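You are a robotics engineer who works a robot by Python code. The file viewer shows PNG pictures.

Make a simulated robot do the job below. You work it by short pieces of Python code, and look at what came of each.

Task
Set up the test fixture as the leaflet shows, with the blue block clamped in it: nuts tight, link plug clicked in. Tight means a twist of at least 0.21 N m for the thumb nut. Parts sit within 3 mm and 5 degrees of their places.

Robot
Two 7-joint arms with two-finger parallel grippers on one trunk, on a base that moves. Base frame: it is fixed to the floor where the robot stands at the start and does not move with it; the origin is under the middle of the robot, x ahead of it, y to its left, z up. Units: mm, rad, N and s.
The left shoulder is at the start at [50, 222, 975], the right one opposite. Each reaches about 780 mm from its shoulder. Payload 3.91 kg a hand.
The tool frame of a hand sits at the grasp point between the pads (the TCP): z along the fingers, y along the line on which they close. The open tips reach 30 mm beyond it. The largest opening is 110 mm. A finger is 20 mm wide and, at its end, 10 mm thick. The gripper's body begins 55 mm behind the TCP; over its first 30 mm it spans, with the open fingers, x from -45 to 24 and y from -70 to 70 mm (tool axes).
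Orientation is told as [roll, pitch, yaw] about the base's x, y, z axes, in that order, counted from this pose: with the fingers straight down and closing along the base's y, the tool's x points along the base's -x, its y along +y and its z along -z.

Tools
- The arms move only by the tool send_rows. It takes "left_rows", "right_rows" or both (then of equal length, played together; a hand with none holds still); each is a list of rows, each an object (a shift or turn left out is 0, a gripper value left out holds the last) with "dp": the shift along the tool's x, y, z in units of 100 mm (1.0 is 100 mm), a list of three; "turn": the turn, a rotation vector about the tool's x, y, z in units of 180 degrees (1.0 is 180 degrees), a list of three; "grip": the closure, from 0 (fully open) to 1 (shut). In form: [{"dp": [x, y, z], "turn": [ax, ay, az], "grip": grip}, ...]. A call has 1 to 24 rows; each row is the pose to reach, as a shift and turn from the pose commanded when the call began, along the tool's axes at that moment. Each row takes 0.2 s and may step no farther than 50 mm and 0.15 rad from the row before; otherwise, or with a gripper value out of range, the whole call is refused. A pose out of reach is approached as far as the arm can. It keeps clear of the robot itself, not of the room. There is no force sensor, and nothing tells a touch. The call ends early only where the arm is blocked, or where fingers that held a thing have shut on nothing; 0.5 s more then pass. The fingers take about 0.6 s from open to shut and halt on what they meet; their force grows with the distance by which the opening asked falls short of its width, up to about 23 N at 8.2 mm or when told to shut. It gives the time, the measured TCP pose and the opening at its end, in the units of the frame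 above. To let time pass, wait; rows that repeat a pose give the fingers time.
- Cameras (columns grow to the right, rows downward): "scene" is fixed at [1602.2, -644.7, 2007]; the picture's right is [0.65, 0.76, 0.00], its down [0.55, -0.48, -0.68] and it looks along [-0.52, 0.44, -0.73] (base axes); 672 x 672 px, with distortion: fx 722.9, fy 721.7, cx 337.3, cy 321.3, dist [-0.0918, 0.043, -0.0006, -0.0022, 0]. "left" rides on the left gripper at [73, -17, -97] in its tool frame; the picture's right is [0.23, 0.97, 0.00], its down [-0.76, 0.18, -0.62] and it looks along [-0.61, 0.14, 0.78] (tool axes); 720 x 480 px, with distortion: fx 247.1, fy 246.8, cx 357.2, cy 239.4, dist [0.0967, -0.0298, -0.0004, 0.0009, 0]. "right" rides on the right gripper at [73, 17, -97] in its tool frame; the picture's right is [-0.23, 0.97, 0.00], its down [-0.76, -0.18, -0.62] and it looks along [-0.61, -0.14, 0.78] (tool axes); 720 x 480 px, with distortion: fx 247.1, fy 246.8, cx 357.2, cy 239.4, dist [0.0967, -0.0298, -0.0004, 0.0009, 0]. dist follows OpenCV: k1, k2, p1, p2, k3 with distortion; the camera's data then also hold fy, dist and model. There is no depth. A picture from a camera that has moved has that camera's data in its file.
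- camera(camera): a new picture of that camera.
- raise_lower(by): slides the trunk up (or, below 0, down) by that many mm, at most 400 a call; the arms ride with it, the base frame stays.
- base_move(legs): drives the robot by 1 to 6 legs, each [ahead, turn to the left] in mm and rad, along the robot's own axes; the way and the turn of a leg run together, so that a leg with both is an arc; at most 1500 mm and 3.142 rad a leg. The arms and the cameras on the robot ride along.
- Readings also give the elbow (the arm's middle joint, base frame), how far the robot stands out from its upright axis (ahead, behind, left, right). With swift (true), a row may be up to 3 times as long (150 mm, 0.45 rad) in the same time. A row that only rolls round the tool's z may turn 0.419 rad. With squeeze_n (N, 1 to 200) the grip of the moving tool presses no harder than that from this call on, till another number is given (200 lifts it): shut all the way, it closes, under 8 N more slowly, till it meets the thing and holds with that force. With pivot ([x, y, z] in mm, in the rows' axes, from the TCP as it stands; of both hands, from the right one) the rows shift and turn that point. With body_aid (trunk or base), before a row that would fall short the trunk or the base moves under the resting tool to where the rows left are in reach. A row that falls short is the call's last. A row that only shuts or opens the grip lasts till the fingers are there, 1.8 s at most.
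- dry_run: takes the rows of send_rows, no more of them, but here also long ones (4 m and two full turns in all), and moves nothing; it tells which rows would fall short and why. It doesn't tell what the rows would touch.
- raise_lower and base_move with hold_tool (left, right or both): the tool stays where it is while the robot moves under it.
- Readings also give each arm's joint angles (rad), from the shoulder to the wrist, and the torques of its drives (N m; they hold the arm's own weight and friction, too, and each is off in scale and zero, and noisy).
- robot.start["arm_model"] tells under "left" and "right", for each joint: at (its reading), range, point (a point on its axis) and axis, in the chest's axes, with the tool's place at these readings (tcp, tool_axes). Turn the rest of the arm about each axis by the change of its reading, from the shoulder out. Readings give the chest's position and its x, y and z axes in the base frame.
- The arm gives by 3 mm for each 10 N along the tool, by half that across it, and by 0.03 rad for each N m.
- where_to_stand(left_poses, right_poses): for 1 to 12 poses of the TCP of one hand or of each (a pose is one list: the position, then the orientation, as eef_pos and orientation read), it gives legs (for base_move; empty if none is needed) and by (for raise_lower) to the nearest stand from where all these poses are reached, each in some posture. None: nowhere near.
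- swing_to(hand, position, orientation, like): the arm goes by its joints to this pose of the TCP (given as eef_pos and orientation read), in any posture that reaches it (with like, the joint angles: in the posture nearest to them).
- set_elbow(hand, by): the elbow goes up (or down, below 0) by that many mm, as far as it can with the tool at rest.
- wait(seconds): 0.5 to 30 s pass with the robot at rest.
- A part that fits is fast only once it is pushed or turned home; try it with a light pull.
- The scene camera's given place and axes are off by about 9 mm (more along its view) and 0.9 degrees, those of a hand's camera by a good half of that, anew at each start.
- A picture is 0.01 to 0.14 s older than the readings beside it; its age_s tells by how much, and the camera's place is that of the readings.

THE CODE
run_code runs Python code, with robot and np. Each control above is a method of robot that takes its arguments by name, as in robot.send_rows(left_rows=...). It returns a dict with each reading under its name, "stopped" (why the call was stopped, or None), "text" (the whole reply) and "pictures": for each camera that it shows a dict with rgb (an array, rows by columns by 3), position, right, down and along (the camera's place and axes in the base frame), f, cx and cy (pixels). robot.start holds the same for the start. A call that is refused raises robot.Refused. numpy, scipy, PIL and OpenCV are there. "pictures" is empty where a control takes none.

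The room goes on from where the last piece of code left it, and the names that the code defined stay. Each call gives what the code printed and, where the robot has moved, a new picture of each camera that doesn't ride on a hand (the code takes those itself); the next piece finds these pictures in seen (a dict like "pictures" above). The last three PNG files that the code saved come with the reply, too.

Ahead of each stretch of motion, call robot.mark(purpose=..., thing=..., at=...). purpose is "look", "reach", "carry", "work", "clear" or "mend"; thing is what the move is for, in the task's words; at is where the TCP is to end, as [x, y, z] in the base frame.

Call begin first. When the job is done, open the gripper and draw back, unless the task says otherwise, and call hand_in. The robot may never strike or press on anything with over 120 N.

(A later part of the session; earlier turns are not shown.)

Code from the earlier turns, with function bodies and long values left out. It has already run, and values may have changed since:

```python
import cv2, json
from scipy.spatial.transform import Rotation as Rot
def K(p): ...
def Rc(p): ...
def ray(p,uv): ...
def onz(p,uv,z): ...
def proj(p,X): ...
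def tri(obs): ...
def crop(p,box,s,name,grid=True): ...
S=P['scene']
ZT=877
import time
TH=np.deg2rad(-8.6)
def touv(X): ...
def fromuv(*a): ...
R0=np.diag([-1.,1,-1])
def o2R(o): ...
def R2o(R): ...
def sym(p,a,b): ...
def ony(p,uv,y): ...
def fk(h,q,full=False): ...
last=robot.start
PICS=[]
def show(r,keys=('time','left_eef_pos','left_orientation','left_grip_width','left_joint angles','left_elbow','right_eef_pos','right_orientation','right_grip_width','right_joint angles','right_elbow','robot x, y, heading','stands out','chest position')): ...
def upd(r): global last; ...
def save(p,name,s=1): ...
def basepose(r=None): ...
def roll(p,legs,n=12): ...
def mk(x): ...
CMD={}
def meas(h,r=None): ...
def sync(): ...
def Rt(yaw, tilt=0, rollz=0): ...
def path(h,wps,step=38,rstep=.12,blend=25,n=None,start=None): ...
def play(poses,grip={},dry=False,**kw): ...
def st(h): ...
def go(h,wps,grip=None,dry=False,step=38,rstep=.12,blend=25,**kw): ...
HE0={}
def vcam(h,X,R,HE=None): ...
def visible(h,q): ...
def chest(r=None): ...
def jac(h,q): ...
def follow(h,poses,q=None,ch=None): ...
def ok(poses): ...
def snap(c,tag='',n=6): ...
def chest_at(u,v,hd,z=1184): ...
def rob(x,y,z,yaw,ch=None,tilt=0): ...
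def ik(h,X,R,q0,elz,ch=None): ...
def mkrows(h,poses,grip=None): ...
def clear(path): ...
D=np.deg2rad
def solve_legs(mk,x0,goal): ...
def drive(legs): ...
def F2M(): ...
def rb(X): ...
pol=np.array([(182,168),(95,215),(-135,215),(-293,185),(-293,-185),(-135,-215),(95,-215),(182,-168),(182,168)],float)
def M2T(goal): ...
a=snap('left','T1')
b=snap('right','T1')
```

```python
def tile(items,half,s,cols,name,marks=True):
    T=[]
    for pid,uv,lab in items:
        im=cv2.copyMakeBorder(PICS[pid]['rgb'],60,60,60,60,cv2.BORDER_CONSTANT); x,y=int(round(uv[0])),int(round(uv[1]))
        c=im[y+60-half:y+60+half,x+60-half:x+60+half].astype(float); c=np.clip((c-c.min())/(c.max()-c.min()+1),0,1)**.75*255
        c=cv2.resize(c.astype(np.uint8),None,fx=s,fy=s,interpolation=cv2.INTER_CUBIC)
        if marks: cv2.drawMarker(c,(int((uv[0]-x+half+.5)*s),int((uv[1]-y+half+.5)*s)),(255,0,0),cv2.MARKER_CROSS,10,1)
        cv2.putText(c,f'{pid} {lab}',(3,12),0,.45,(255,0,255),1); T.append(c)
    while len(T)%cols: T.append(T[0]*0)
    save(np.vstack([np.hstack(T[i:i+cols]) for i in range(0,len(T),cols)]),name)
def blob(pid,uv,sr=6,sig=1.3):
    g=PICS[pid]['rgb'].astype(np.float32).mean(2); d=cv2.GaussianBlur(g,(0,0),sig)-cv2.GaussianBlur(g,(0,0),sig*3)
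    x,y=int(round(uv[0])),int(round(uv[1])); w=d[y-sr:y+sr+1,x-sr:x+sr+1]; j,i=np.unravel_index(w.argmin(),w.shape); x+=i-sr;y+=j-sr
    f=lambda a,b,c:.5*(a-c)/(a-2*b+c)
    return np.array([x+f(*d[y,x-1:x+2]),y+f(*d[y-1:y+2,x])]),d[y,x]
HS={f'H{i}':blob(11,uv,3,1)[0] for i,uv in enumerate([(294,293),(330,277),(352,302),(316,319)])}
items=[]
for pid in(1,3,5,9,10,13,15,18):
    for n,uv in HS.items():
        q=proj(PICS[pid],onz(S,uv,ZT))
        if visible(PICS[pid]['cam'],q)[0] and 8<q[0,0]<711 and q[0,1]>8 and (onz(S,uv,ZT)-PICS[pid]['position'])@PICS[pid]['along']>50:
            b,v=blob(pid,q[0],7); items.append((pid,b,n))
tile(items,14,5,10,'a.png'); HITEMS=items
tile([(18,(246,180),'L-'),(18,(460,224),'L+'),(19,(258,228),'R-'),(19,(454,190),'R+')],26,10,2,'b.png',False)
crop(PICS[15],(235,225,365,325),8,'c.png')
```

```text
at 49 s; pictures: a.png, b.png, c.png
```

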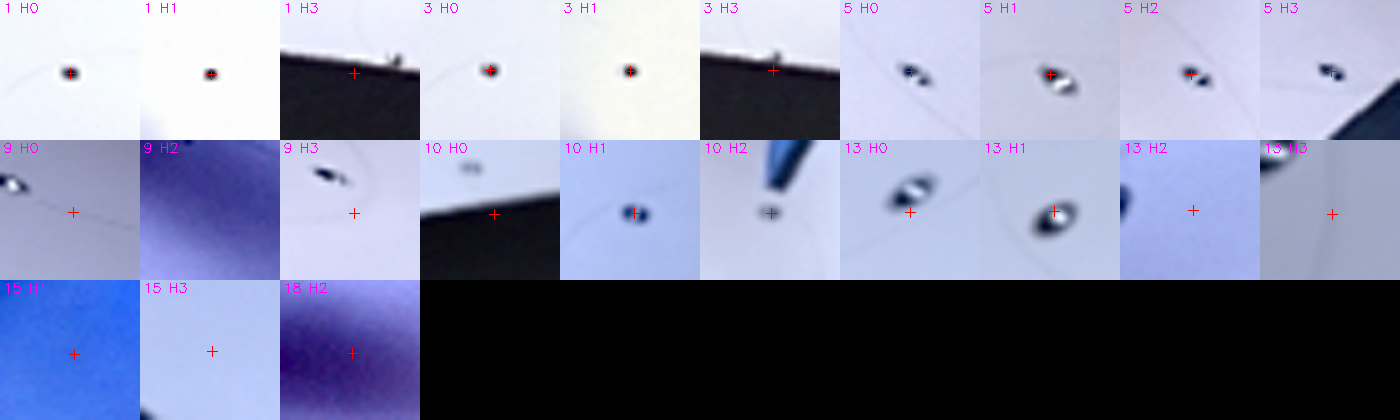

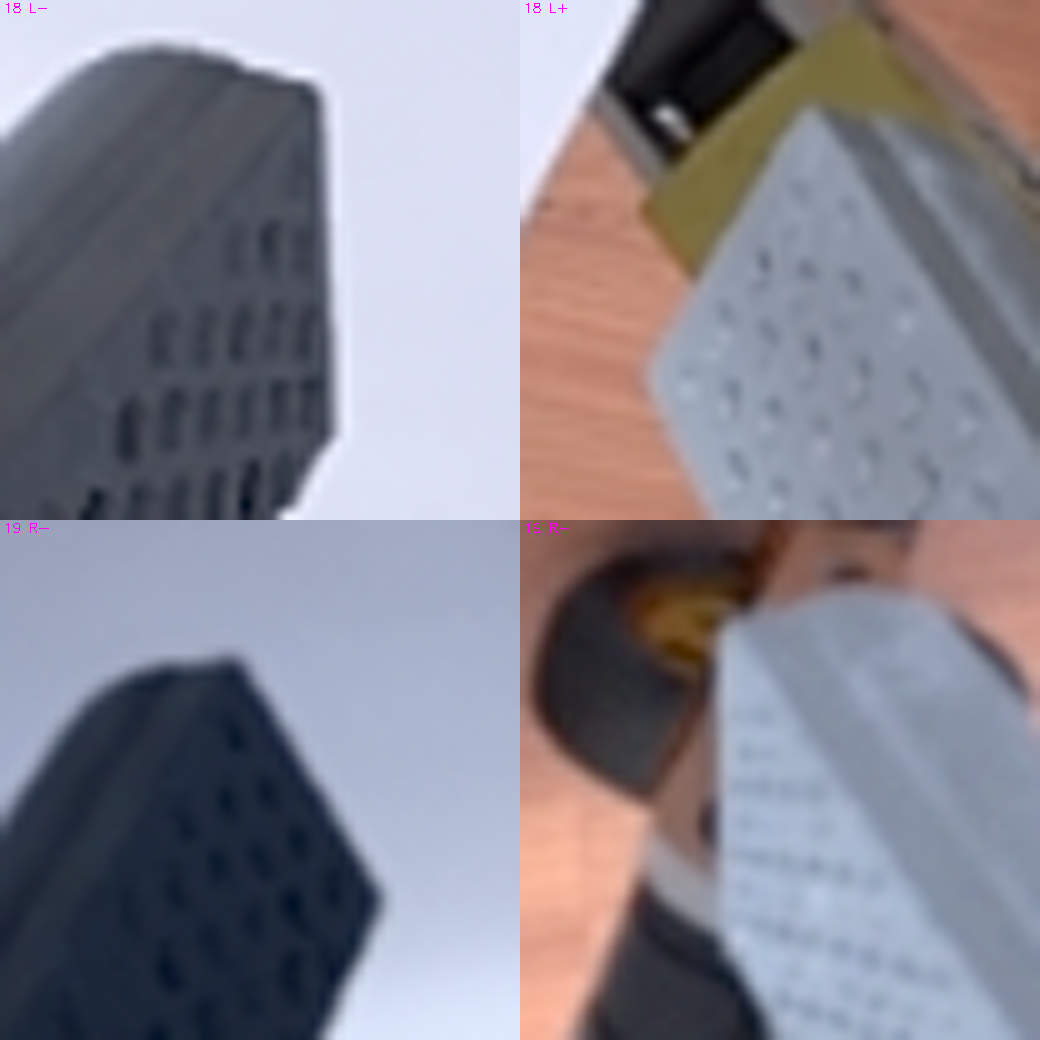

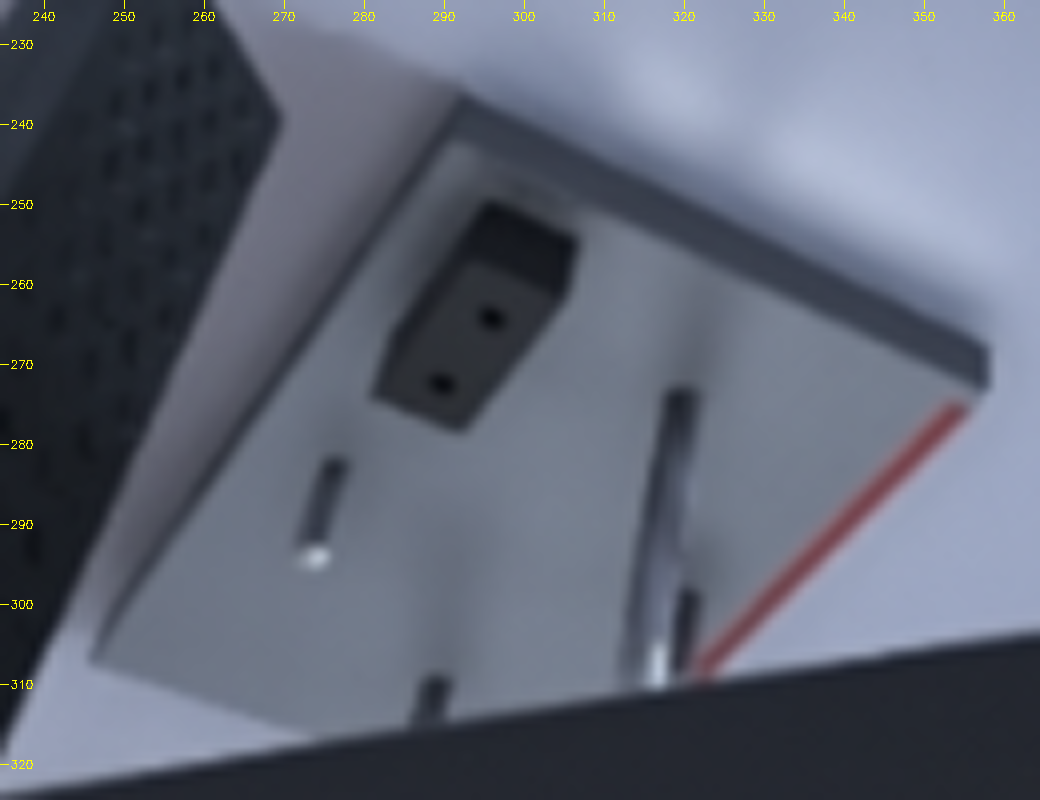

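```python
RW=Rot.from_euler('z',-TH).as_matrix()
def rv(v): return cv2.Rodrigues(np.array(v,float))[0]
def toolpose(p):
    if 'tp' in p: return p['tp']
    h=p['cam']; X1,R1=meas(h,p['rd']); R2=Rc(p)@HE0[h][1].T; C,A=chest(p['rd']); x,r=fk(h,p['rd'][h+'_joint angles'])
    R=Rot.from_matrix([R1,R2,A@r]).mean([1,1,.3]).as_matrix(); X2=p['position']-R@HE0[h][0]
    p['tp']=(touv((X1+X2+.4*(C+A@x))/2.4),RW@R); return p['tp']
PAR={};PRI={};OBS=[]
def par(n,v,s=1e3,reset=False):
    if n not in PAR or reset: PAR[n]=float(v)
    PRI[n]=(float(v),s)
def vec(Q,n,k='xyz'): return np.array([Q[n+'.'+c] for c in k])
for c,st_,sr in(('left',4,.008),('right',4,.008),('scene',10,.015)):
    for k in 'xyz': par(f'{c}.{k}',0,st_)
    for k in 'abc': par(f'{c}.{k}',0,sr)
STAND={}
def stand(p):
    b=basepose(p['rd']); 
    if 'stand' not in p:
        prev=[q for q in PICS[:p['id']] if q['cam']!='scene']
        if prev and np.linalg.norm((basepose(prev[-1]['rd'])-b)*[1,1,300])<8: p['stand']=stand(prev[-1])
        else: p['stand']=f's{p["id"]}'; STAND[p['stand']]=b
    return p['stand']
SSIG=(15,.02)
def usepic(pid):
    p=PICS[pid]
    if p['cam']=='scene' or f'p{pid}.x' in PAR: return
    for k in 'xyz': par(f'p{pid}.{k}',0,.45)
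    for k in 'abc': par(f'p{pid}.{k}',0,.0013)
    s=stand(p); f=1e-3 if s=='s1' else 1
    if s+'.x' not in PAR: par(s+'.x',0,SSIG[0]*f);par(s+'.y',0,SSIG[0]*f);par(s+'.c',0,SSIG[1]*f)
def standT(Q,s):
    Rs=rv([0,0,Q[s+'.c']]); b=np.r_[STAND[s][:2],0]; return Rs,b-Rs@b+[Q[s+'.x'],Q[s+'.y'],0]
def tool(Q,pid):
    p=PICS[pid]; X,R=toolpose(p); Rs,ts=standT(Q,stand(p))
    return Rs@(X+vec(Q,f'p{pid}'))+ts,Rs@rv(vec(Q,f'p{pid}','abc'))@R
def heq(Q,h): return HE0[h][0]+vec(Q,h),rv(vec(Q,h,'abc'))@HE0[h][1]
def cam(Q,pid):
    p=PICS[pid]
    if p['cam']=='scene': return touv(S['position'])+vec(Q,'scene'),rv(vec(Q,'scene','abc'))@RW@RcS
    X,R=tool(Q,pid); t,Rh=heq(Q,p['cam']); return X+R@t,R@Rh
RcS=Rc(S)
def pj(p,Xc):
    x=Xc[:,0]/Xc[:,2];y=Xc[:,1]/Xc[:,2];k1,k2,p1,p2,_=p['dist'];r=np.minimum(x*x+y*y,4);f=1+k1*r+k2*r*r
    return np.c_[p['f']*(x*f+2*p1*x*y+p2*(r+2*x*x))+p['cx'],p['fy']*(y*f+p1*(r+2*y*y)+2*p2*x*y)+p['cy']]
def pr_(Q,pid,X):
    c,R=cam(Q,pid); return pj(PICS[pid],(np.atleast_2d(X)-c)@R)
def bray(pid,uv):
    usepic(pid); p=PICS[pid]; n=cv2.undistortPointsIter(np.array([[uv]],float),K(p),np.array(p['dist'],float),None,None,(3,100,1e-10))[0,0]
    c,R=cam(PAR,pid); d=R@[n[0],n[1],1]; return c,d/np.linalg.norm(d)
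def bz(pid,uv,z): c,d=bray(pid,uv); return c+d*(z-c[2])/d[2]
def btri(obs):
    A=np.zeros((3,3));b=np.zeros(3); rs=[bray(*o) for o in obs]
    for o,d in rs: M=np.eye(3)-np.outer(d,d);A+=M;b+=M@o
    X=np.linalg.solve(A,b); return X,[round(float(np.linalg.norm(np.cross(X-o,d))),2) for o,d in rs]
def ob(pid,fn,uv,sig=.4,nrm=None,tag=''):
    usepic(pid); OBS.append(dict(pid=pid,fn=fn,uv=np.atleast_2d(np.array(uv,float)),sig=sig,nrm=nrm,tag=tag))
def res(o,Q):
    e=pr_(Q,o['pid'],o['fn'](Q))-o['uv']
    return (e.ravel() if o['nrm'] is None else (e*o['nrm']).sum(1))
class Tr(dict):
    def __getitem__(s,k): s.used.add(k); return dict.__getitem__(s,k)
def solve(it=5,verbose=True):
    global COV,IDX
    names=list(PAR); IDX={n:i for i,n in enumerate(names)}; T=Tr(PAR)
    for o in OBS:
        if 'used' not in o: T.used=set(); res(o,T); o['used']=sorted(T.used)
    for k in range(it):
        w=np.array([1/PRI[n][1]**2 for n in names]); H=np.diag(w); g=w*np.array([PAR[n]-PRI[n][0] for n in names])
        for o in OBS:
            r=res(o,PAR); cur=np.array([PAR[n]*(100 if n[-2:] in('.a','.b','.c') else 1) for n in o['used']])
            if 'J' not in o or np.abs(cur-o['at']).max()>1.0:
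                J=[]
                for n in o['used']:
                    v=PAR[n]; PAR[n]=v+1e-5; J.append((res(o,PAR)-r)/1e-5); PAR[n]=v
                o['J']=np.array(J).T; o['at']=cur
            J=o['J']; c=o.get('c',2.5*o['sig']); W=1/o['sig']**2/(np.sqrt(1+(r/c)**2) if o['nrm'] is None else (1+(r/c)**2))
            ii=[IDX[n] for n in o['used']]; H[np.ix_(ii,ii)]+=J.T@(J*W[:,None]); g[ii]+=J.T@(W*r)
        dx=-np.linalg.solve(H,g)
        for n,d in zip(names,dx): PAR[n]+=d
    COV=np.linalg.inv(H)
    if verbose: print('rms px',np.sqrt(np.mean(np.concatenate([res(o,PAR) for o in OBS])**2)).round(3),'last step',np.abs(dx).max().round(3))
def rep(*pre):
    for q in pre:
        f=lambda n:1000 if n[-2:] in('.a','.b','.c') else 1
        print(q+':',' '.join(f'{n.split(".")[1]}={PAR[n]*f(n):.2f}({np.sqrt(COV[IDX[n],IDX[n]])*f(n):.2f})' for n in PAR if n.split('.')[0]==q and n in IDX))
def place(Q,n,L): return np.atleast_2d(np.array(L,float))@rv([0,0,Q[n+'.c']]).T+vec(Q,n)
def newobj(n,x,y,z,c=0,**dims):
    for k,v in dict(x=x,y=y,z=z).items(): par(f'{n}.{k}',v,30)
    par(n+'.c',c,.3)
    for k,v in dims.items(): par(f'{n}.{k}',v,8)
newobj('fx',538,637,889,0,L=85,W=55,T=12,su=52,sv=10,sh=72,bv=39,mv=-34,bh=20,mh=20,ku=-57,kd=9.5,kv=-34,kh=18)
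FXP={'--':lambda Q:(-Q['fx.L'],-Q['fx.W'],0),'+-':lambda Q:(Q['fx.L'],-Q['fx.W'],0),'++':lambda Q:(Q['fx.L'],Q['fx.W'],0),'-+':lambda Q:(-Q['fx.L'],Q['fx.W'],0),
 's1':lambda Q:(-Q['fx.su'],Q['fx.sv'],Q['fx.sh']),'s2':lambda Q:(Q['fx.su'],Q['fx.sv'],Q['fx.sh']),'big':lambda Q:(0,Q['fx.bv'],Q['fx.bh']),'sm':lambda Q:(0,Q['fx.mv'],Q['fx.mh']),
 'k1':lambda Q:(Q['fx.ku']-Q['fx.kd'],Q['fx.kv'],Q['fx.kh']),'k2':lambda Q:(Q['fx.ku']+Q['fx.kd'],Q['fx.kv'],Q['fx.kh'])}
def cv_(box,xy): return (xy[0]/box[2]-.5+box[0],xy[1]/box[2]-.5+box[1])
for pid,box,pts in[(12,(225,0,6),{'--':(51,92),'+-':(663,1091),'++':(1161,887),'s1':(432,223),'s2':(840,1040),'big':(892,485),'sm':(477,709),'k1':(203,186),'k2':(297,351)}),
 (14,(125,0,5),{'+-':(50,378),'-+':(1296,514),'s1':(924,382),'s2':(308,799),'big':(820,702),'sm':(462,187)}),
 (10,(510,140,7),{'-+':(380,113),'++':(1252,356),'+-':(694,811),'s1':(644,660),'s2':(1240,795),'big':(851,396),'sm':(468,738),'k2':(230,659)}),
 (5,(265,150,8),{'-+':(374,105),'++':(999,590),'+-':(682,863),'--':(77,483),'s1':(319,573),'s2':(757,855),'big':(655,486),'sm':(441,699),'k1':(181,511),'k2':(258,559)}),
 (15,(235,225,8),{'--':(452,137),'-+':(991,391),'+-':(90,662),'sm':(313,560),'k1':(491,318),'k2':(442,385)}),
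 (0,(460,275,8),{'--':(136,368),'++':(876,605),'+-':(568,772),'s1':(444,155),'s2':(721,408),'big':(622,372),'sm':(417,480),'k1':(245,329),'k2':(294,372)})]:
    for k,xy in pts.items(): ob(pid,lambda Q,k=k:place(Q,'fx',FXP[k](Q)),cv_(box,xy),.5,tag='fx'+k)
def free(n,X):
    for k,v in zip('xyz',X): 
        if f'{n}.{k}' not in PAR: par(f'{n}.{k}',v,40)
    return lambda Q:vec(Q,n)
Z0=dict(bh1=899,bh2=899,n1=902,n2=902,sp1=937,sp2=937,ns=904,nb=904,ps=895,pb=895,tmm=889,tpp=889,tpm=889,tmp=889)
for pid,box,pts in[(0,(205,350,7),dict(bh1=(460,142),bh2=(639,400),n1=(321,232),n2=(470,410),sp1=(262,313),sp2=(339,431),ns=(458,663),nb=(706,541),ps=(567,910),pb=(820,779),tmm=(79,279),tpp=(1004,826),tpm=(562,1048))),
 (18,(300,0,6),dict(bh1=(188,915),n1=(511,932),n2=(661,313),sp1=(902,785),sp2=(1124,335),tmm=(770,1146))),
 (19,(250,95,6),dict(pb=(334,404),ps=(765,310),nb=(407,787),ns=(779,723),bh2=(443,967),bh1=(554,1250),n2=(644,1009),n1=(730,1212),sp2=(839,1053),sp1=(863,1196),tpp=(60,238),tpm=(862,60)))]:
    for k,xy in pts.items(): uv=cv_(box,xy); ob(pid,free('q'+k,touv(onz(PICS[pid],uv,Z0[k]))),uv,.35 if k[0]!='t' else .6,tag=k)
par('tab.z',877,5)
for n,uv in HS.items():
    X=touv(onz(S,uv,ZT)); par(n+'.x',X[0],40); par(n+'.y',X[1],40)
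HO=[(11,uv,n) for n,uv in HS.items()]; hi={(p,n):b for p,b,n in HITEMS}
for p,n,d in[(1,'H0',(0,0)),(1,'H1',(0,0)),(3,'H0',(0,0)),(3,'H1',(0,0)),(5,'H0',(7,4)),(5,'H1',(9,7)),(5,'H2',(6,3)),(10,'H1',(2,0)),(10,'H2',(0,0)),(13,'H0',(2,-20)),(13,'H1',(1,7)),(9,'H3',(-21,-37))]: HO.append((p,hi[p,n]+np.array(d)/5,n))
HO+=[(13,(586,101.5),'H2'),(13,(690,92.5),'H3'),(18,(71,165),'H2'),(18,(174.5,186),'H3'),(18,(105,235.3),'H1')]
for p,uv,n in HO: ob(p,lambda Q,n=n:np.array([Q[n+'.x'],Q[n+'.y'],Q['tab.z']]),uv,.6,tag=n)
par('fing.w',10,.5);par('fing.z',30,.3);par('fing.y',0,.3)
def intool(Q,pid,L): X,R=tool(Q,pid); return np.atleast_2d(np.array(L,float))@R.T+X
def fing(pid,sx,sy,uv,sig=.3):
    w=PICS[pid]['rd'][PICS[pid]['cam']+'_grip_width']; w=min(w,110)
    ob(pid,lambda Q:intool(Q,pid,[sx*Q['fing.w'],sy*(w/2+Q['fing.y']),Q['fing.z']]),uv,sig,tag='fing')
for pid,box,sy,a,b in[(18,(220,154,10),-1,(321,85),(337,436)),(18,(434,198,10),1,(291,103),(124,378)),(19,(232,202,10),-1,(238,133),(386,380)),(19,(428,164,10),1,(199,103),(200,422))]:
    fing(pid,1,sy,cv_(box,a)); fing(pid,-1,sy,cv_(box,b))
t=time.time(); solve(12); print(time.time()-t)
rep('left','right','scene','fing','tab',*STAND,'fx',*['q'+k for k in Z0])
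print([(o['pid'],o['tag'],res(o,PAR).round(1).tolist()) for o in OBS if np.abs(res(o,PAR)).max()>.8])
```

```text
rms px 0.206 last step 0.0
0.5341203212738037
left: x=-6.18(0.38) y=-0.86(0.28) z=9.11(0.47) a=-5.13(1.42) b=-2.50(1.84) c=-6.17(1.23)
right: x=2.58(0.42) y=4.77(0.28) z=1.74(0.52) a=-2.18(1.30) b=-2.58(2.13) c=1.68(1.26)
scene: x=-2.25(5.55) y=-3.95(6.85) z=-2.50(4.71) a=11.16(3.93) b=-8.25(3.86) c=2.51(5.81)
fing: w=9.78(0.07) z=29.92(0.30) y=0.51(0.19)
tab: z=870.88(1.18)
s5: x=-2.42(5.76) y=-0.74(1.80) c=-0.67(7.38)
s18: x=-1.46(4.64) y=0.59(1.54) c=1.47(6.15)
s1: x=-0.00(0.01) y=-0.00(0.01) c=-0.00(0.02)
fx: x=539.62(3.10) y=649.00(3.05) z=885.78(0.86) c=12.92(7.43) L=84.24(0.24) W=54.30(0.19) T=12.00(8.00) su=51.89(0.21) sv=7.62(0.21) sh=71.55(0.40) bv=36.56(0.28) mv=-37.16(0.27) bh=22.10(0.53) mh=21.94(0.49) ku=-57.80(0.26) kd=9.42(0.18) kv=-34.88(0.30) kh=17.11(0.51)
qbh1: x=353.90(2.75) y=149.69(1.62) z=892.77(1.59)
qbh2: x=457.70(4.89) y=148.79(2.82) z=892.25(5.47)
qn1: x=365.65(2.88) y=99.95(1.67) z=897.62(1.40)
qn2: x=440.68(2.84) y=106.35(1.96) z=897.84(1.14)
qsp1: x=405.08(2.99) y=64.54(1.83) z=929.66(1.10)
qsp2: x=450.26(3.00) y=63.87(2.02) z=929.72(0.98)
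qns: x=512.11(3.62) y=64.23(2.33) z=900.96(3.49)
qnb: x=507.99(11.68) y=140.76(6.53) z=893.70(17.96)
qps: x=586.13(3.19) y=54.60(2.67) z=893.43(2.84)
qpb: x=585.75(3.39) y=128.55(2.93) z=892.49(4.77)
qtmm: x=335.58(3.25) y=38.79(1.76) z=884.32(2.23)
qtpp: x=617.12(3.01) y=164.96(3.29) z=883.20(4.44)
qtpm: x=617.03(3.24) y=35.15(2.86) z=889.75(3.17)
qtmp: 
[(10, 'fx++', [0.4, -0.9])]
at 49 s; pictures: none, as the robot has not moved
```

```python
SSIG=(1.,.001)
for s in('s5','s18'): par(s+'.x',0,1);par(s+'.y',0,1);par(s+'.c',0,.001)
solve()
# shapes: name -> function(Q) -> list of primitives in local axes (origin: middle of the top face)
def B(x,y,zt,a,b,h): return ('box',x,y,zt,a,b,h)
def CY(x,y,zt,r,h): return ('cyl',x,y,zt,r,h)
def PIN(x,y,zt,r,h): return ('pin',x,y,zt,r,h)
def HO_(x,y,z,r): return ('circ',x,y,z,r)
def RE(x,y,z,a,b): return ('rect',x,y,z,a,b)
def dims(n,**d):
    for k,v in d.items(): par(f'{n}.{k}',v,5)
dims('fx',sr=3.9,br=5,mr=3,ka=21,kb=9,kr=2.2,ra=81,rb=2,rv=51.5); PAR['fx.T']=15
dims('PCB',a=24,b=46,h=6,hv=36.8,oy=0,br=5.5,mr=3.5,px=6,py=-13,pa=4); dims('NEST',a=24,b=46,h=15,hv=36.8,oy=0,br=5.5,mr=3.5,wa=14,wb=23.5,wy=0)
dims('BAR',a=64,b=11,h=8,hu=52,r=4.5); dims('NUT',R=15,h=12,r=4); dims('SP',R=10,h=45,r=4.5); dims('PLUG',a=16,b=6,h=20); dims('TRAY',a=141,b=64,h=14)
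def g_(Q,n): return lambda k:Q[n+'.'+k]
def shape(n,Q):
    g=g_(Q,n)
    if n=='fx': return [B(0,0,0,g('L'),g('W'),g('T')),RE(0,g('rv'),0.1,g('ra'),g('rb')),B(g('ku'),g('kv'),g('kh'),g('ka'),g('kb'),g('kh')),HO_(g('ku')-g('kd'),g('kv'),g('kh'),g('kr')),HO_(g('ku')+g('kd'),g('kv'),g('kh'),g('kr')),
        PIN(-g('su'),g('sv'),g('sh'),g('sr'),g('sh')),PIN(g('su'),g('sv'),g('sh'),g('sr'),g('sh')),PIN(0,g('bv'),g('bh'),g('br'),g('bh')),PIN(0,g('mv'),g('mh'),g('mr'),g('mh'))]
    if n=='PCB': return [B(0,g('oy'),0,g('A'),g('B'),g('h')),HO_(0,g('hv'),0,g('br')),HO_(0,-g('hv'),0,g('mr')),RE(g('px'),g('py'),.1,g('pa'),g('pa')),RE(-g('px'),g('py'),.1,g('pa'),g('pa'))]
    if n=='NEST': return [B(0,g('oy'),0,g('A'),g('B'),g('h')),HO_(0,g('hv'),0,g('br')),HO_(0,-g('hv'),0,g('mr')),RE(0,g('wy'),0,g('wa'),g('wb'))]
    if n=='BAR': return [B(0,0,0,g('A'),g('B'),g('h')),HO_(g('hu'),0,0,g('r')),HO_(-g('hu'),0,0,g('r'))]
    if n in('NUT','SP'): return [CY(0,0,0,g('R'),g('h')),HO_(0,0,0,g('r'))]
    if n in('PLUG','TRAY'): return [B(0,0,0,g('A'),g('B'),g('h'))]
    return SHAPES[n](g)
SHAPES={}
for n in('PCB','NEST','BAR','PLUG','TRAY'):
    for k in 'ab': PAR[f'{n}.{k.upper()}']=PAR.pop(f'{n}.{k}'); PRI[f'{n}.{k.upper()}']=PRI.pop(f'{n}.{k}')
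def static(n): return lambda Q,pid:(vec(Q,n),rv([0,0,Q[n+'.c']]))
def ontray(n,sh): return lambda Q,pid:(np.array([Q[n+'.x'],Q[n+'.y'],Q['tray.z']+Q[sh+'.h']]),rv([0,0,Q[n+'.c']]))
q=lambda k:vec(PAR,'q'+k)
newobj('tray',476,100,885); newobj('pcb',*(q('pb')+q('ps'))/2); newobj('nest',512,101,900); newobj('bar',*(q('bh1')+q('bh2'))/2); newobj('plug',362,69,905)
for k in('n1','n2','sp1','sp2'): newobj(k,*q(k)); par(k+'.c',0,1e-4)
OBJ={'fx':('fx',static('fx')),'tray':('TRAY',static('tray'))}
for n,sh in dict(pcb='PCB',nest='NEST',bar='BAR',plug='PLUG',n1='NUT',n2='NUT',sp1='SP',sp2='SP').items(): OBJ[n]=(sh,ontray(n,sh))
def coef(pr,cl):
    # sample points as unit coordinates, tangents and outward normals of the two faces that meet there
    k=pr[0]; out=[]; up=(0,0,1)
    if k in('box','rect'):
        a,b=pr[4],pr[5]
        for s in(-1,1):
            for t in np.linspace(-1,1,int(min(14,max(2,a/2.5)))+2)[1:-1]:
                out.append(((t,s,0),(1,0,0),up,(0,s,0) if k=='box' else up))
                if k=='box': out.append(((t,s,-1),(1,0,0),(0,s,0),(0,s,0)))
            for t in np.linspace(-1,1,int(min(14,max(2,b/2.5)))+2)[1:-1]:
                out.append(((s,t,0),(0,1,0),up,(s,0,0) if k=='box' else up))
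                if k=='box': out.append(((s,t,-1),(0,1,0),(s,0,0),(s,0,0)))
            if k=='box' and pr[6]>12:
                for s2 in(-1,1):
                    for t in(-.3,-.5,-.7): out.append(((s,s2,t),up,(s,0,0),(0,s2,0)))
    if k in('circ','cyl'):
        for t in np.linspace(0,2*np.pi,16 if k=='circ' else 32,endpoint=False):
            c,s=np.cos(t),np.sin(t); out.append(((c,s,0),(-s,c,0),up,up))
            if k=='cyl': out.append(((c,s,-1),(-s,c,0),(c,s,0),(c,s,0)))
    if k in('cyl','pin'):
        d=cl[:2]-pr[1:3]; L=np.linalg.norm(d)
        if L>pr[4]+15:
            for sg in(-1,1):
                t=np.arctan2(d[1],d[0])+sg*np.arccos(pr[4]/L)
                for z in np.linspace(-1,0,int(pr[5]/6)+2)[1:-1]: out.append(((np.cos(t),np.sin(t),z),up,up,up))
    return [np.array(x,float) for x in zip(*out)] if out else None
def ppts(pr,c):
    k=pr[0]; sc=(pr[4],pr[5],pr[6]) if k=='box' else (pr[4],pr[5],0) if k=='rect' else (pr[4],pr[4],0) if k=='circ' else (pr[4],pr[4],pr[5])
    return c*sc+np.array(pr[1:4])
def inside(pr,L,m):
    if pr[0]=='box': return (abs(L[...,0]-pr[1])<pr[4]+m)&(abs(L[...,1]-pr[2])<pr[5]+m)&(L[...,2]<pr[3]+m)&(L[...,2]>pr[3]-pr[6]-m)
    if pr[0] in('cyl','pin'): return (np.hypot(L[...,0]-pr[1],L[...,1]-pr[2])<pr[4]+m)&(L[...,2]<pr[3]+m)&(L[...,2]>pr[3]-pr[5]-m)
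    return np.zeros(L.shape[:-1],bool)
def samples(pid,objs):
    p=PICS[pid]; usepic(pid); c,Rcam=cam(PAR,pid); sol=[(n,i,pr,OBJ[n][1](PAR,pid)) for n in objs for i,pr in enumerate(shape(OBJ[n][0],PAR))]; out=[]
    for n,i,pr,(t,R) in sol:
        cl=R.T@(c-t); cf=coef(pr,cl)
        if cf is None: continue
        co,tg,n1,n2=cf; L=ppts(pr,co); dv=cl-L; dv/=np.linalg.norm(dv,axis=1)[:,None]; f1=(dv*n1).sum(1);f2=(dv*n2).sum(1)
        okk=np.maximum(f1,f2)>.2; X=L@R.T+t; okk&=((X-c)@Rcam[:,2])>30
        s=np.r_[np.arange(3,30,.7),np.arange(30,200,2.)]; Y=X[:,None]+(dv@R.T)[:,None]*s[None,:,None]; near=s[None]<np.linalg.norm(X-c,axis=1)[:,None]-5
        for m,j,pr2,(t2,R2) in sol:
            if pr2[0] in('box','cyl','pin'): okk&=~inside(pr2,(Y-t2)@R2,-.5 if (m,j)==(n,i) else .9).any(1)
        if p['cam']!='scene':
            Xt,Rtt=tool(PAR,pid); T=(Y-Xt)@Rtt; w=p['rd'][p['cam']+'_grip_width']/2; ay=abs(T[...,1])
            okk&=~(near&(abs(T[...,0])<11.5)&(T[...,2]<31.5)&(ay>w-1)&(ay<w+np.where(T[...,2]>8,12,24))).any(1)
            okk&=~(near&(T[...,2]<-53)&(T[...,0]<25)&(ay<72)).any(1)
        uv=pr_(PAR,pid,X); tt=pr_(PAR,pid,X+.1*tg@R.T)-uv; tt/=np.linalg.norm(tt,axis=1)[:,None]+1e-12; H,W=p['rgb'].shape[:2]
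        okk&=(uv[:,0]>4)&(uv[:,0]<W-5)&(uv[:,1]>4)&(uv[:,1]<H-5)
        if okk.any(): out.append((n,i,pr[0],co[okk],uv[okk],tt[okk]))
    return out
def edges(pid,objs,sr=2.,skip=()):
    OBS[:]=[o for o in OBS if not(o['pid']==pid and o['tag'].startswith('e:'))]
    p=PICS[pid]; p['objs']=list(objs); im=p['rgb'].astype(np.float32)
    for n,i,kind,co,uv,tt in samples(pid,objs):
        if n in skip or (n,i) in skip: continue
        nr=np.c_[-tt[:,1],tt[:,0]]; s=np.arange(-sr-.6,sr+.61,.1); prof=0
        for o in((-.5,0,.5) if kind=='circ' else(-1.5,-.5,.5,1.5)):
            G_=(uv[:,None]+nr[:,None]*s[None,:,None]+tt[:,None]*o).astype(np.float32); prof=prof+cv2.remap(im,G_[...,0],G_[...,1],cv2.INTER_CUBIC)/(3 if kind=='circ' else 4)
        gr=np.linalg.norm(prof[:,12:]-prof[:,:-12],axis=2); ss=s[6:-6]; k=(gr*(1-.25*(ss/sr)**2)).argmax(1)
        for _ in range(6):
            ar=np.arange(len(k)); k=np.clip(k,1,len(ss)-2); k=k+np.argmax([gr[ar,k-1],gr[ar,k],gr[ar,k+1]],axis=0)-1
        good=(k>0)&(k<len(ss)-1)&(gr[ar,k]>7)
        if good.sum()<2: continue
        def fn(Q,n=n,i=i,c=co[good],O_=OBJ[n]): t,R=O_[1](Q,pid); return ppts(shape(O_[0],Q)[i],c)@R.T+t
        ob(pid,fn,(uv+nr*ss[k][:,None])[good],.4 if kind in('circ','rect') else .9,nr[good],f'e:{n}:{i}'); OBS[-1]['c']=.5
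def overlay(pid,box,s,name,objs=None,gam=.8):
    x0,y0,x1,y1=box; im=PICS[pid]['rgb'][y0:y1,x0:x1].astype(float); im=(np.clip(im/np.percentile(im,99.5),0,1)**gam*255).astype(np.uint8)
    c=cv2.resize(im,None,fx=s,fy=s,interpolation=cv2.INTER_CUBIC)
    for n,i,kind,co,uv,tt in samples(pid,objs or PICS[pid]['objs']):
        for a,t in zip((uv-[x0,y0]+.5)*s,tt): cv2.line(c,tuple(((a-3*t)*16-8).astype(int)),tuple(((a+3*t)*16-8).astype(int)),(0,255,255),1,cv2.LINE_AA,4)
    if name: save(c,name)
    return c
TRAY0=['tray','pcb','nest','bar','plug','n1','n2','sp1','sp2']
t=time.time()
for sr in(4,2.5,1.5):
    for pid in(11,18,19): edges(pid,TRAY0,min(sr,2) if pid==11 else sr)
    for pid in(11,5,10,12,14,15): edges(pid,['fx'],min(sr,2))
    solve(5)
print(time.time()-t)
rep('left','right','fing','tab','fx','tray','TRAY','pcb','PCB','nest','NEST','bar','BAR','n1','n2','NUT','sp1','sp2','SP','plug','PLUG')
overlay(19,(250,95,430,315),5,'a.png');overlay(18,(300,0,520,200),5,'b.png');overlay(12,(225,0,425,190),5,'c.png');
```

```text
rms px 0.206 last step 0.0
rms px 0.778 last step 0.086
rms px 0.556 last step 0.08
rms px 0.432 last step 0.137
2.187999963760376
left: x=-6.05(0.31) y=-0.89(0.21) z=9.03(0.45) a=-5.09(1.08) b=-3.01(1.33) c=-6.31(0.96)
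right: x=2.57(0.32) y=4.83(0.25) z=1.64(0.48) a=-2.20(1.16) b=-2.17(1.41) c=2.24(1.08)
fing: w=9.79(0.07) z=29.92(0.29) y=0.55(0.17)
tab: z=870.45(0.76)
fx: x=541.77(0.83) y=649.01(0.84) z=886.18(0.64) c=12.25(1.36) L=84.54(0.15) W=54.09(0.12) T=13.17(0.38) su=51.96(0.13) sv=8.07(0.13) sh=71.05(0.30) bv=36.98(0.19) mv=-36.80(0.19) bh=21.49(0.46) mh=21.44(0.42) ku=-57.86(0.13) kd=9.41(0.06) kv=-34.66(0.13) kh=16.35(0.18) sr=3.89(0.06) br=4.80(0.20) mr=2.84(0.17) ka=19.90(0.14) kb=8.45(0.14) kr=2.14(0.04) ra=79.75(0.20) rb=2.21(0.04) rv=51.34(0.12)
tray: x=476.70(0.91) y=100.82(0.80) z=884.44(0.99) c=-11.37(2.82)
TRAY: h=14.00(5.00) A=139.93(0.47) B=64.78(0.28)
pcb: x=587.43(0.95) y=91.03(0.86) z=892.97(30.00) c=-1.43(2.92)
PCB: h=8.43(1.16) hv=37.00(0.24) oy=-0.47(0.25) br=5.04(0.11) mr=2.90(0.10) px=6.19(0.16) py=-12.20(0.20) pa=3.96(0.11) A=24.76(0.26) B=45.71(0.34)
nest: x=513.33(0.99) y=101.08(0.82) z=900.00(30.00) c=-11.65(3.83)
NEST: h=15.01(0.72) hv=37.17(0.21) oy=-0.45(0.31) br=4.85(0.14) mr=2.76(0.14) wa=13.94(0.18) wb=24.25(0.19) wy=0.47(0.20) A=24.86(0.31) B=45.95(0.34)
bar: x=407.66(0.87) y=148.65(0.76) z=892.30(30.00) c=-13.59(2.22)
BAR: h=8.21(0.53) hu=52.04(0.18) r=4.21(0.08) A=66.14(0.44) B=12.17(0.14)
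n1: x=367.34(0.91) y=99.58(0.75) z=897.52(30.00) c=0.00(0.10)
n2: x=442.39(0.85) y=105.85(0.77) z=897.78(30.00) c=0.00(0.10)
NUT: R=15.16(0.10) h=13.28(0.50) r=4.14(0.05)
sp1: x=406.71(0.88) y=64.07(0.78) z=929.59(30.00) c=-0.00(0.10)
sp2: x=451.91(0.86) y=63.49(0.79) z=929.67(30.00) c=-0.00(0.10)
SP: R=10.02(0.07) h=45.29(0.50) r=4.20(0.05)
plug: x=362.12(1.06) y=65.41(0.90) z=905.00(30.00) c=-0.91(29.81)
PLUG: h=22.40(1.41) A=15.30(0.39) B=5.00(0.27)
at 49 s; pictures: a.png, b.png, c.png
```

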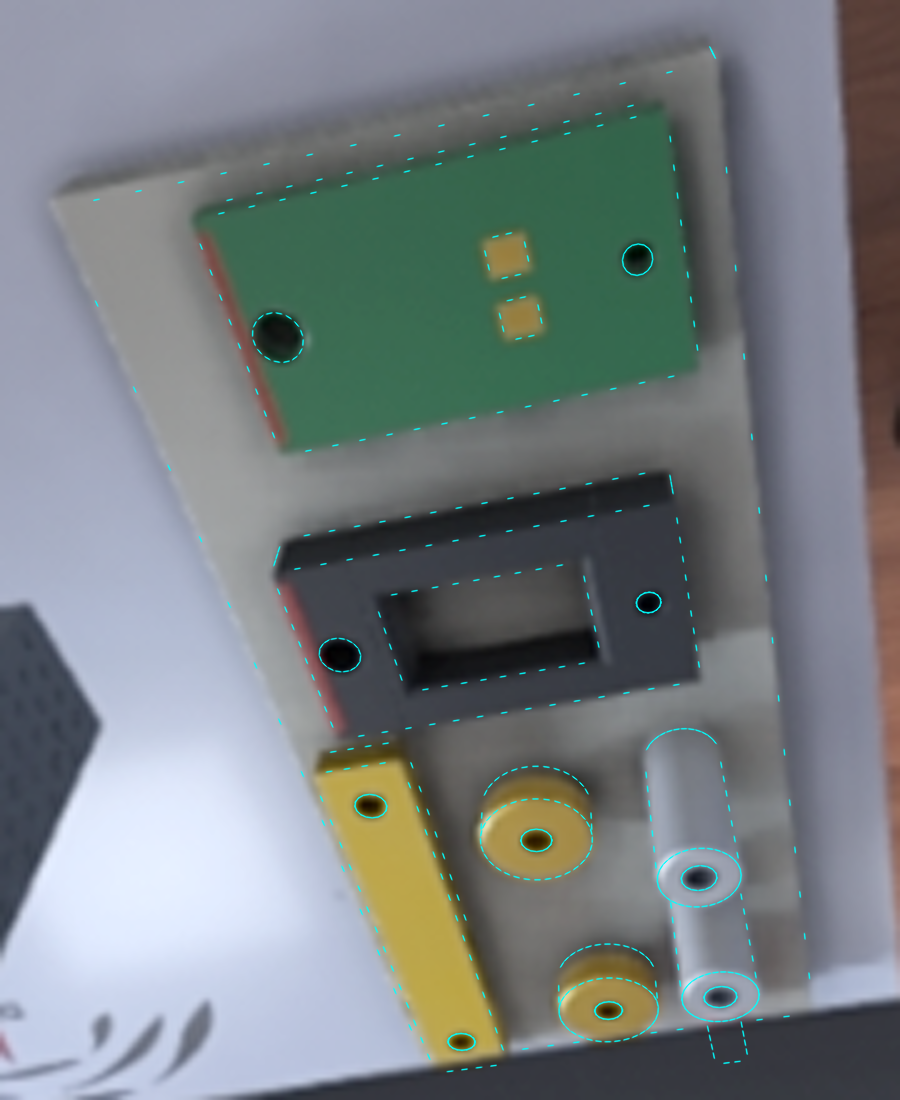

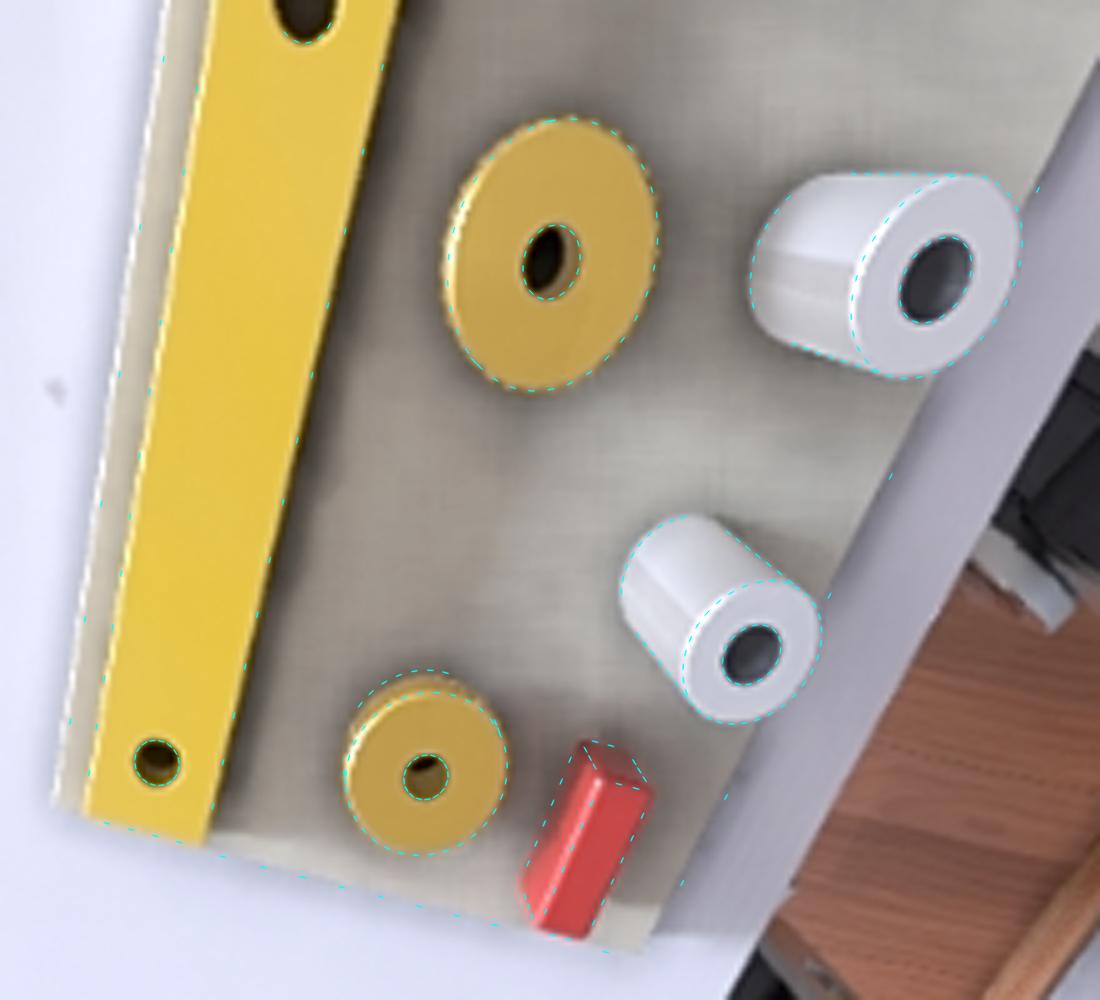

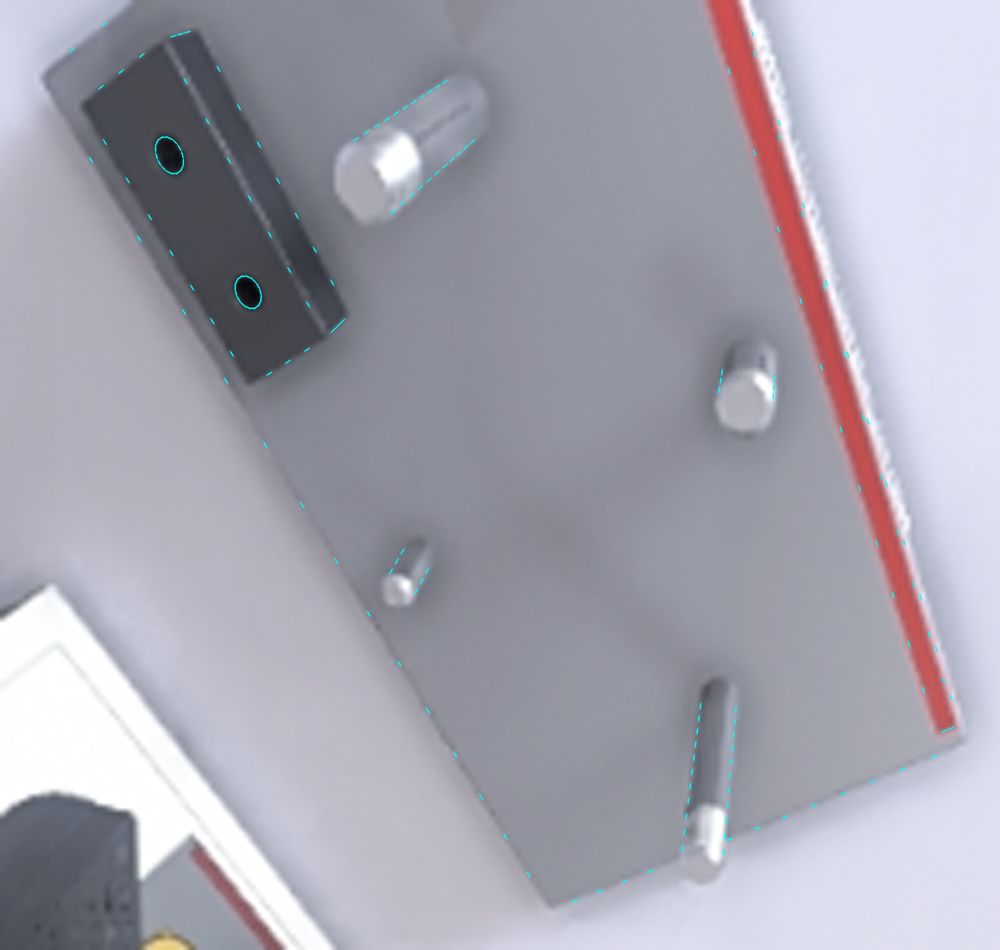

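```python
BODY={}
for h,pl_ in dict(left=[(0,330),(35,283),(72,252),(130,259),(143,277),(612,344),(720,465),(720,480),(0,480)],right=[(35,480),(80,415),(138,327),(180,323),(183,328),(535,276),(540,267),(575,263),(612,290),(645,345),(720,480)]).items():
    m=np.full((480,720),255,np.uint8); cv2.fillPoly(m,[np.array(pl_)],0); BODY[h]=m
_samples=samples
def samples(pid,objs):
    out=[]; h=PICS[pid]['cam']
    for n,i,k,co,uv,tt in _samples(pid,objs):
        g=BODY[h][uv[:,1].astype(int),uv[:,0].astype(int)]>0 if h in BODY else np.ones(len(uv),bool)
        if g.any(): out.append((n,i,k,co[g],uv[g],tt[g]))
    return out
for pid in(18,19): edges(pid,TRAY0,1.5)
for pid in(5,10,12,14,15): edges(pid,['fx'],1.5)
solve()
def lastpic(h): return max(p['id'] for p in PICS if p['cam']==h)
def RT(yaw_rad): return rv([0,0,yaw_rad])@R0
def aim(h,X,R,pid=None):
    # wanted true pose (table axes) -> pose to command, by the offset seen in the hand's last picture
    pid=pid or lastpic(h); usepic(pid); Xe,Re=tool(PAR,pid); Xc,Rcm=PICS[pid]['cmd'][h]
    return Xc+RW.T@(np.array(X,float)-Xe), RW.T@R@Re.T@RW@Rcm
def opose(n,pid=None): return OBJ[n][1](PAR,pid)
def mark(purpose,thing,X): robot.mark(purpose=purpose,thing=thing,at=fromuv(*X).tolist())
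t,_=opose('pcb'); print(t)
mark('reach','green board',t+[0,0,24])
W=[aim('right',t+[0,0,42],RT(np.pi+PAR['pcb.c']))]
assert ok({'right':path('right',W)})
go('right',W,step=28); p=snap('right','above pcb')
for sr in(4,2,1.5): edges(p['id'],TRAY0,sr); solve(4)
rep('right','tray','pcb','PCB','nest','NEST',f'p{p["id"]}'); print(tool(PAR,p['id'])[0],opose('pcb')[0])
overlay(p['id'],(200,130,500,330),5,'a.png');
```

```text
rms px 0.396 last step 0.032
[586.98  91.2  891.67]
right uv [585.14  90.52 932.5 ] err [-2.46  0.1  -0.24] rot mrad [ 1.  4. -3.] w 110.3 
   q [1.876, 0.579, -2.204, 1.679, -1.337, 1.093, 2.199] tq [12.36, -0.4, 7.2, -0.95, -0.1, -0.06, 0.03] elbow [ 723. -130. 1249.]
pic 21 right above pcb posspread [0. 0. 0.] diff 1.05
rms px 0.541 last step 0.317
rms px 0.405 last step 0.023
rms px 0.403 last step 0.009
right: x=2.57(0.31) y=4.81(0.24) z=1.76(0.48) a=-2.21(1.14) b=-2.54(1.37) c=2.23(1.07)
tray: x=477.12(0.87) y=100.82(0.78) z=884.53(0.77) c=-13.51(2.47)
pcb: x=586.83(0.86) y=91.09(0.83) z=892.97(30.00) c=-2.80(2.08)
PCB: h=7.90(0.39) hv=37.01(0.15) oy=-0.43(0.13) br=5.22(0.06) mr=3.16(0.06) px=6.21(0.10) py=-12.27(0.11) pa=4.01(0.07) A=24.82(0.15) B=45.75(0.20)
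nest: x=513.01(0.89) y=100.92(0.79) z=900.00(30.00) c=-11.30(2.81)
NEST: h=15.51(0.29) hv=37.13(0.13) oy=-0.39(0.17) br=4.98(0.09) mr=2.91(0.08) wa=14.67(0.15) wb=24.25(0.11) wy=0.54(0.12) A=24.76(0.19) B=45.90(0.20)
p21: x=0.09(0.32) y=0.24(0.29) z=-0.44(0.35) a=0.06(1.20) b=-0.37(1.24) c=0.31(1.07)
[585.07  91.16 932.43] [586.83  91.09 892.44]
at 50 s; pictures: scene, a.png
```

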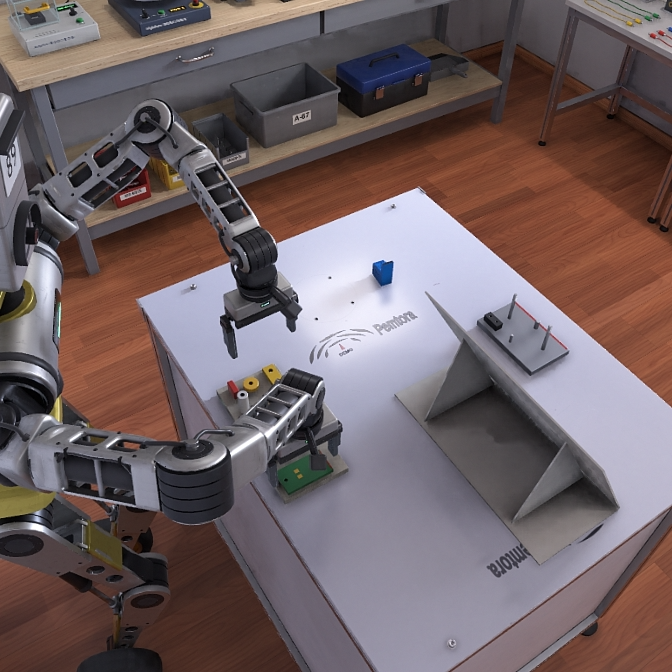

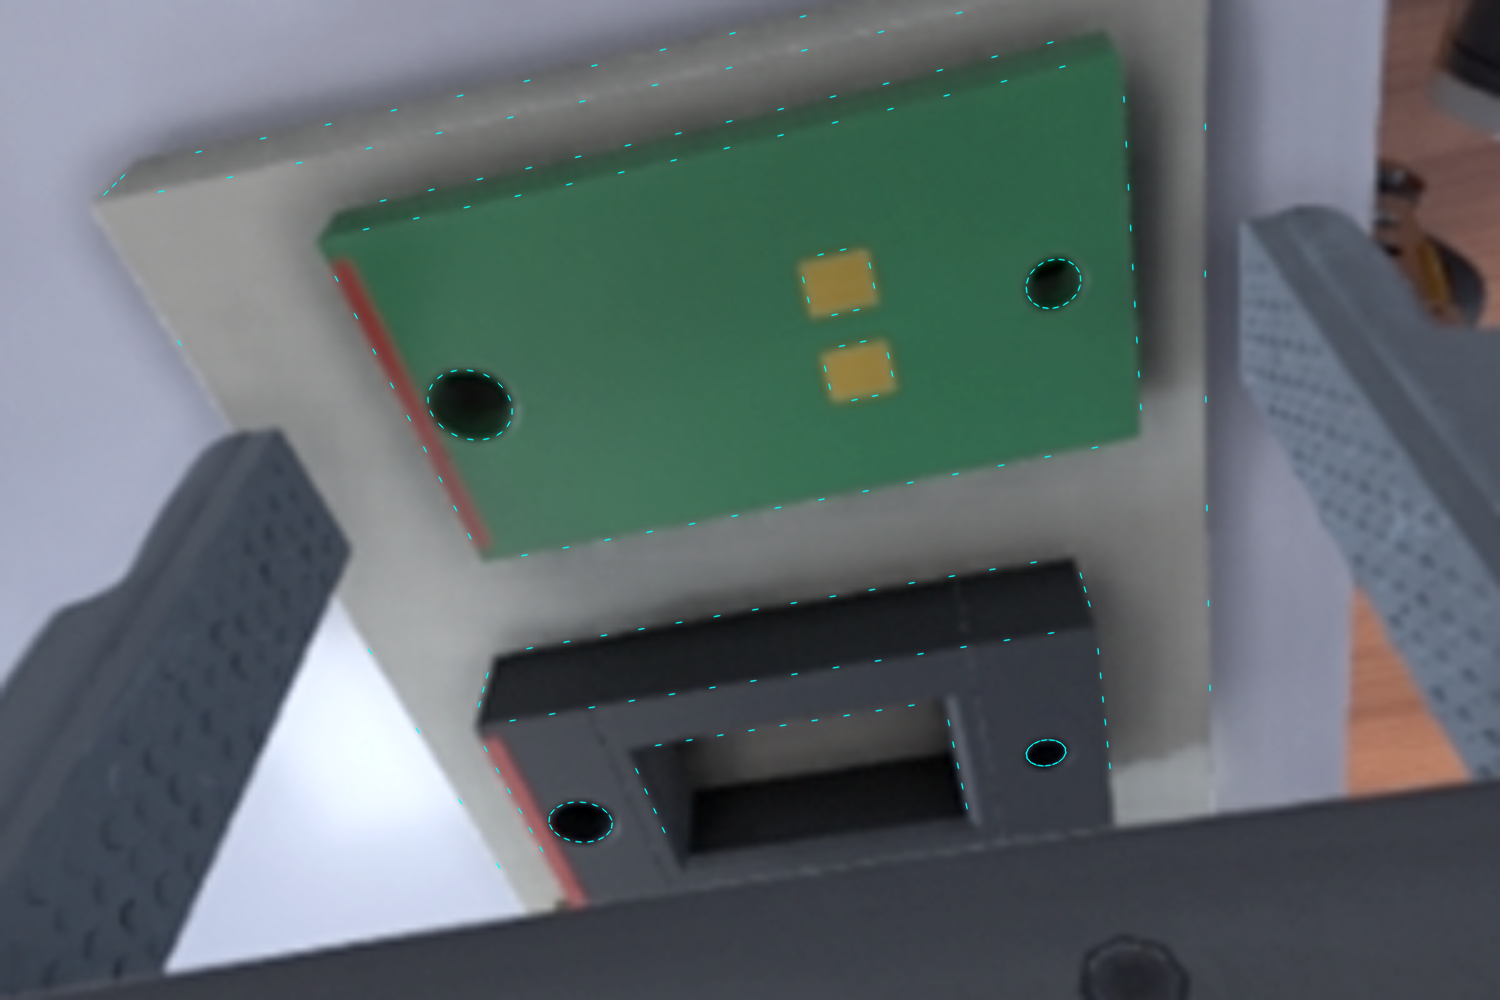

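```python
NH=[0]
def inhand(n,pid,sig=(2,2,.7),rs=(.006,.01,.02)):
    usepic(pid); t,R=opose(n,pid); X,Rr=tool(PAR,pid); NH[0]+=1; k=f'{n}_h{NH[0]}'; L=Rr.T@(t-X); Rl=Rr.T@R
    for c,v,s in zip('xyz',L,sig): par(f'{k}.{c}',v,s)
    for c,s in zip('abc',rs): par(f'{k}.{c}',0,s)
    def f(Q,pid): X,Rr=tool(Q,pid); return X+Rr@vec(Q,k),Rr@rv(vec(Q,k,'abc'))@Rl
    OBJ[n]=(OBJ[n][0],f); return k
def grip(h,w,**kw): return play({h:[CMD[h]]},{h:w},**kw)
def fit(pid,objs,srs=(3,2,1.5),skip=()):
    for sr in srs: edges(pid,objs,sr,skip); solve(4,False)
    r=np.concatenate([res(o,PAR) for o in OBS if o['pid']==pid]); print('fit',pid,len(r),'pts, median',np.median(abs(r)).round(2),'rms',np.sqrt((r**2).mean()).round(2)); rep(f'p{pid}')
t,_=opose('pcb')
go('right',[aim('right',t+[0,-.3,23.7],RT(np.pi+PAR['pcb.c']))],step=9)
assert not last['stopped']
grip('right',0); p=snap('right','pcb gripped'); k=inhand('pcb',p['id']); fit(p['id'],TRAY0); rep(k,'tray'); print(tool(PAR,p['id'])[0],opose('pcb',p['id'])[0])
overlay(p['id'],(200,130,500,330),4,'a.png');
```

```text
right uv [589.58  91.29 917.1 ] err [0.22 1.24 0.66] rot mrad [-4. -1. -1.] w 110.3 
   q [1.815, 0.586, -2.175, 1.66, -1.389, 1.101, 2.208] tq [11.89, -0.62, 6.92, -1.04, -0.06, -0.08, 0.01] elbow [ 726. -131. 1234.]
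right uv [589.68  91.3  916.9 ] err [0.32 1.26 0.46] rot mrad [-4. -1. -1.] w 91.9 
   q [1.815, 0.586, -2.176, 1.66, -1.389, 1.1, 2.208] tq [12.0, -0.39, 7.15, -1.09, 0.02, 0.06, -0.03] elbow [ 726. -131. 1234.]
pic 22 right pcb gripped posspread [0. 0. 0.] diff 3.91
fit 22 159 pts, median 0.14 rms 0.3
p22: x=-0.37(0.30) y=-0.09(0.29) z=-0.08(0.32) a=-0.04(1.26) b=-0.02(1.28) c=0.16(1.23)
pcb_h1: x=-1.50(0.30) y=-0.21(0.14) z=24.58(0.47) a=0.28(4.70) b=3.59(6.85) c=0.23(3.40)
tray: x=477.24(0.86) y=100.85(0.78) z=884.33(0.59) c=-13.59(2.22)
[588.53  91.3  917.15] [587.14  91.38 892.56]
at 52 s; pictures: scene, a.png
```

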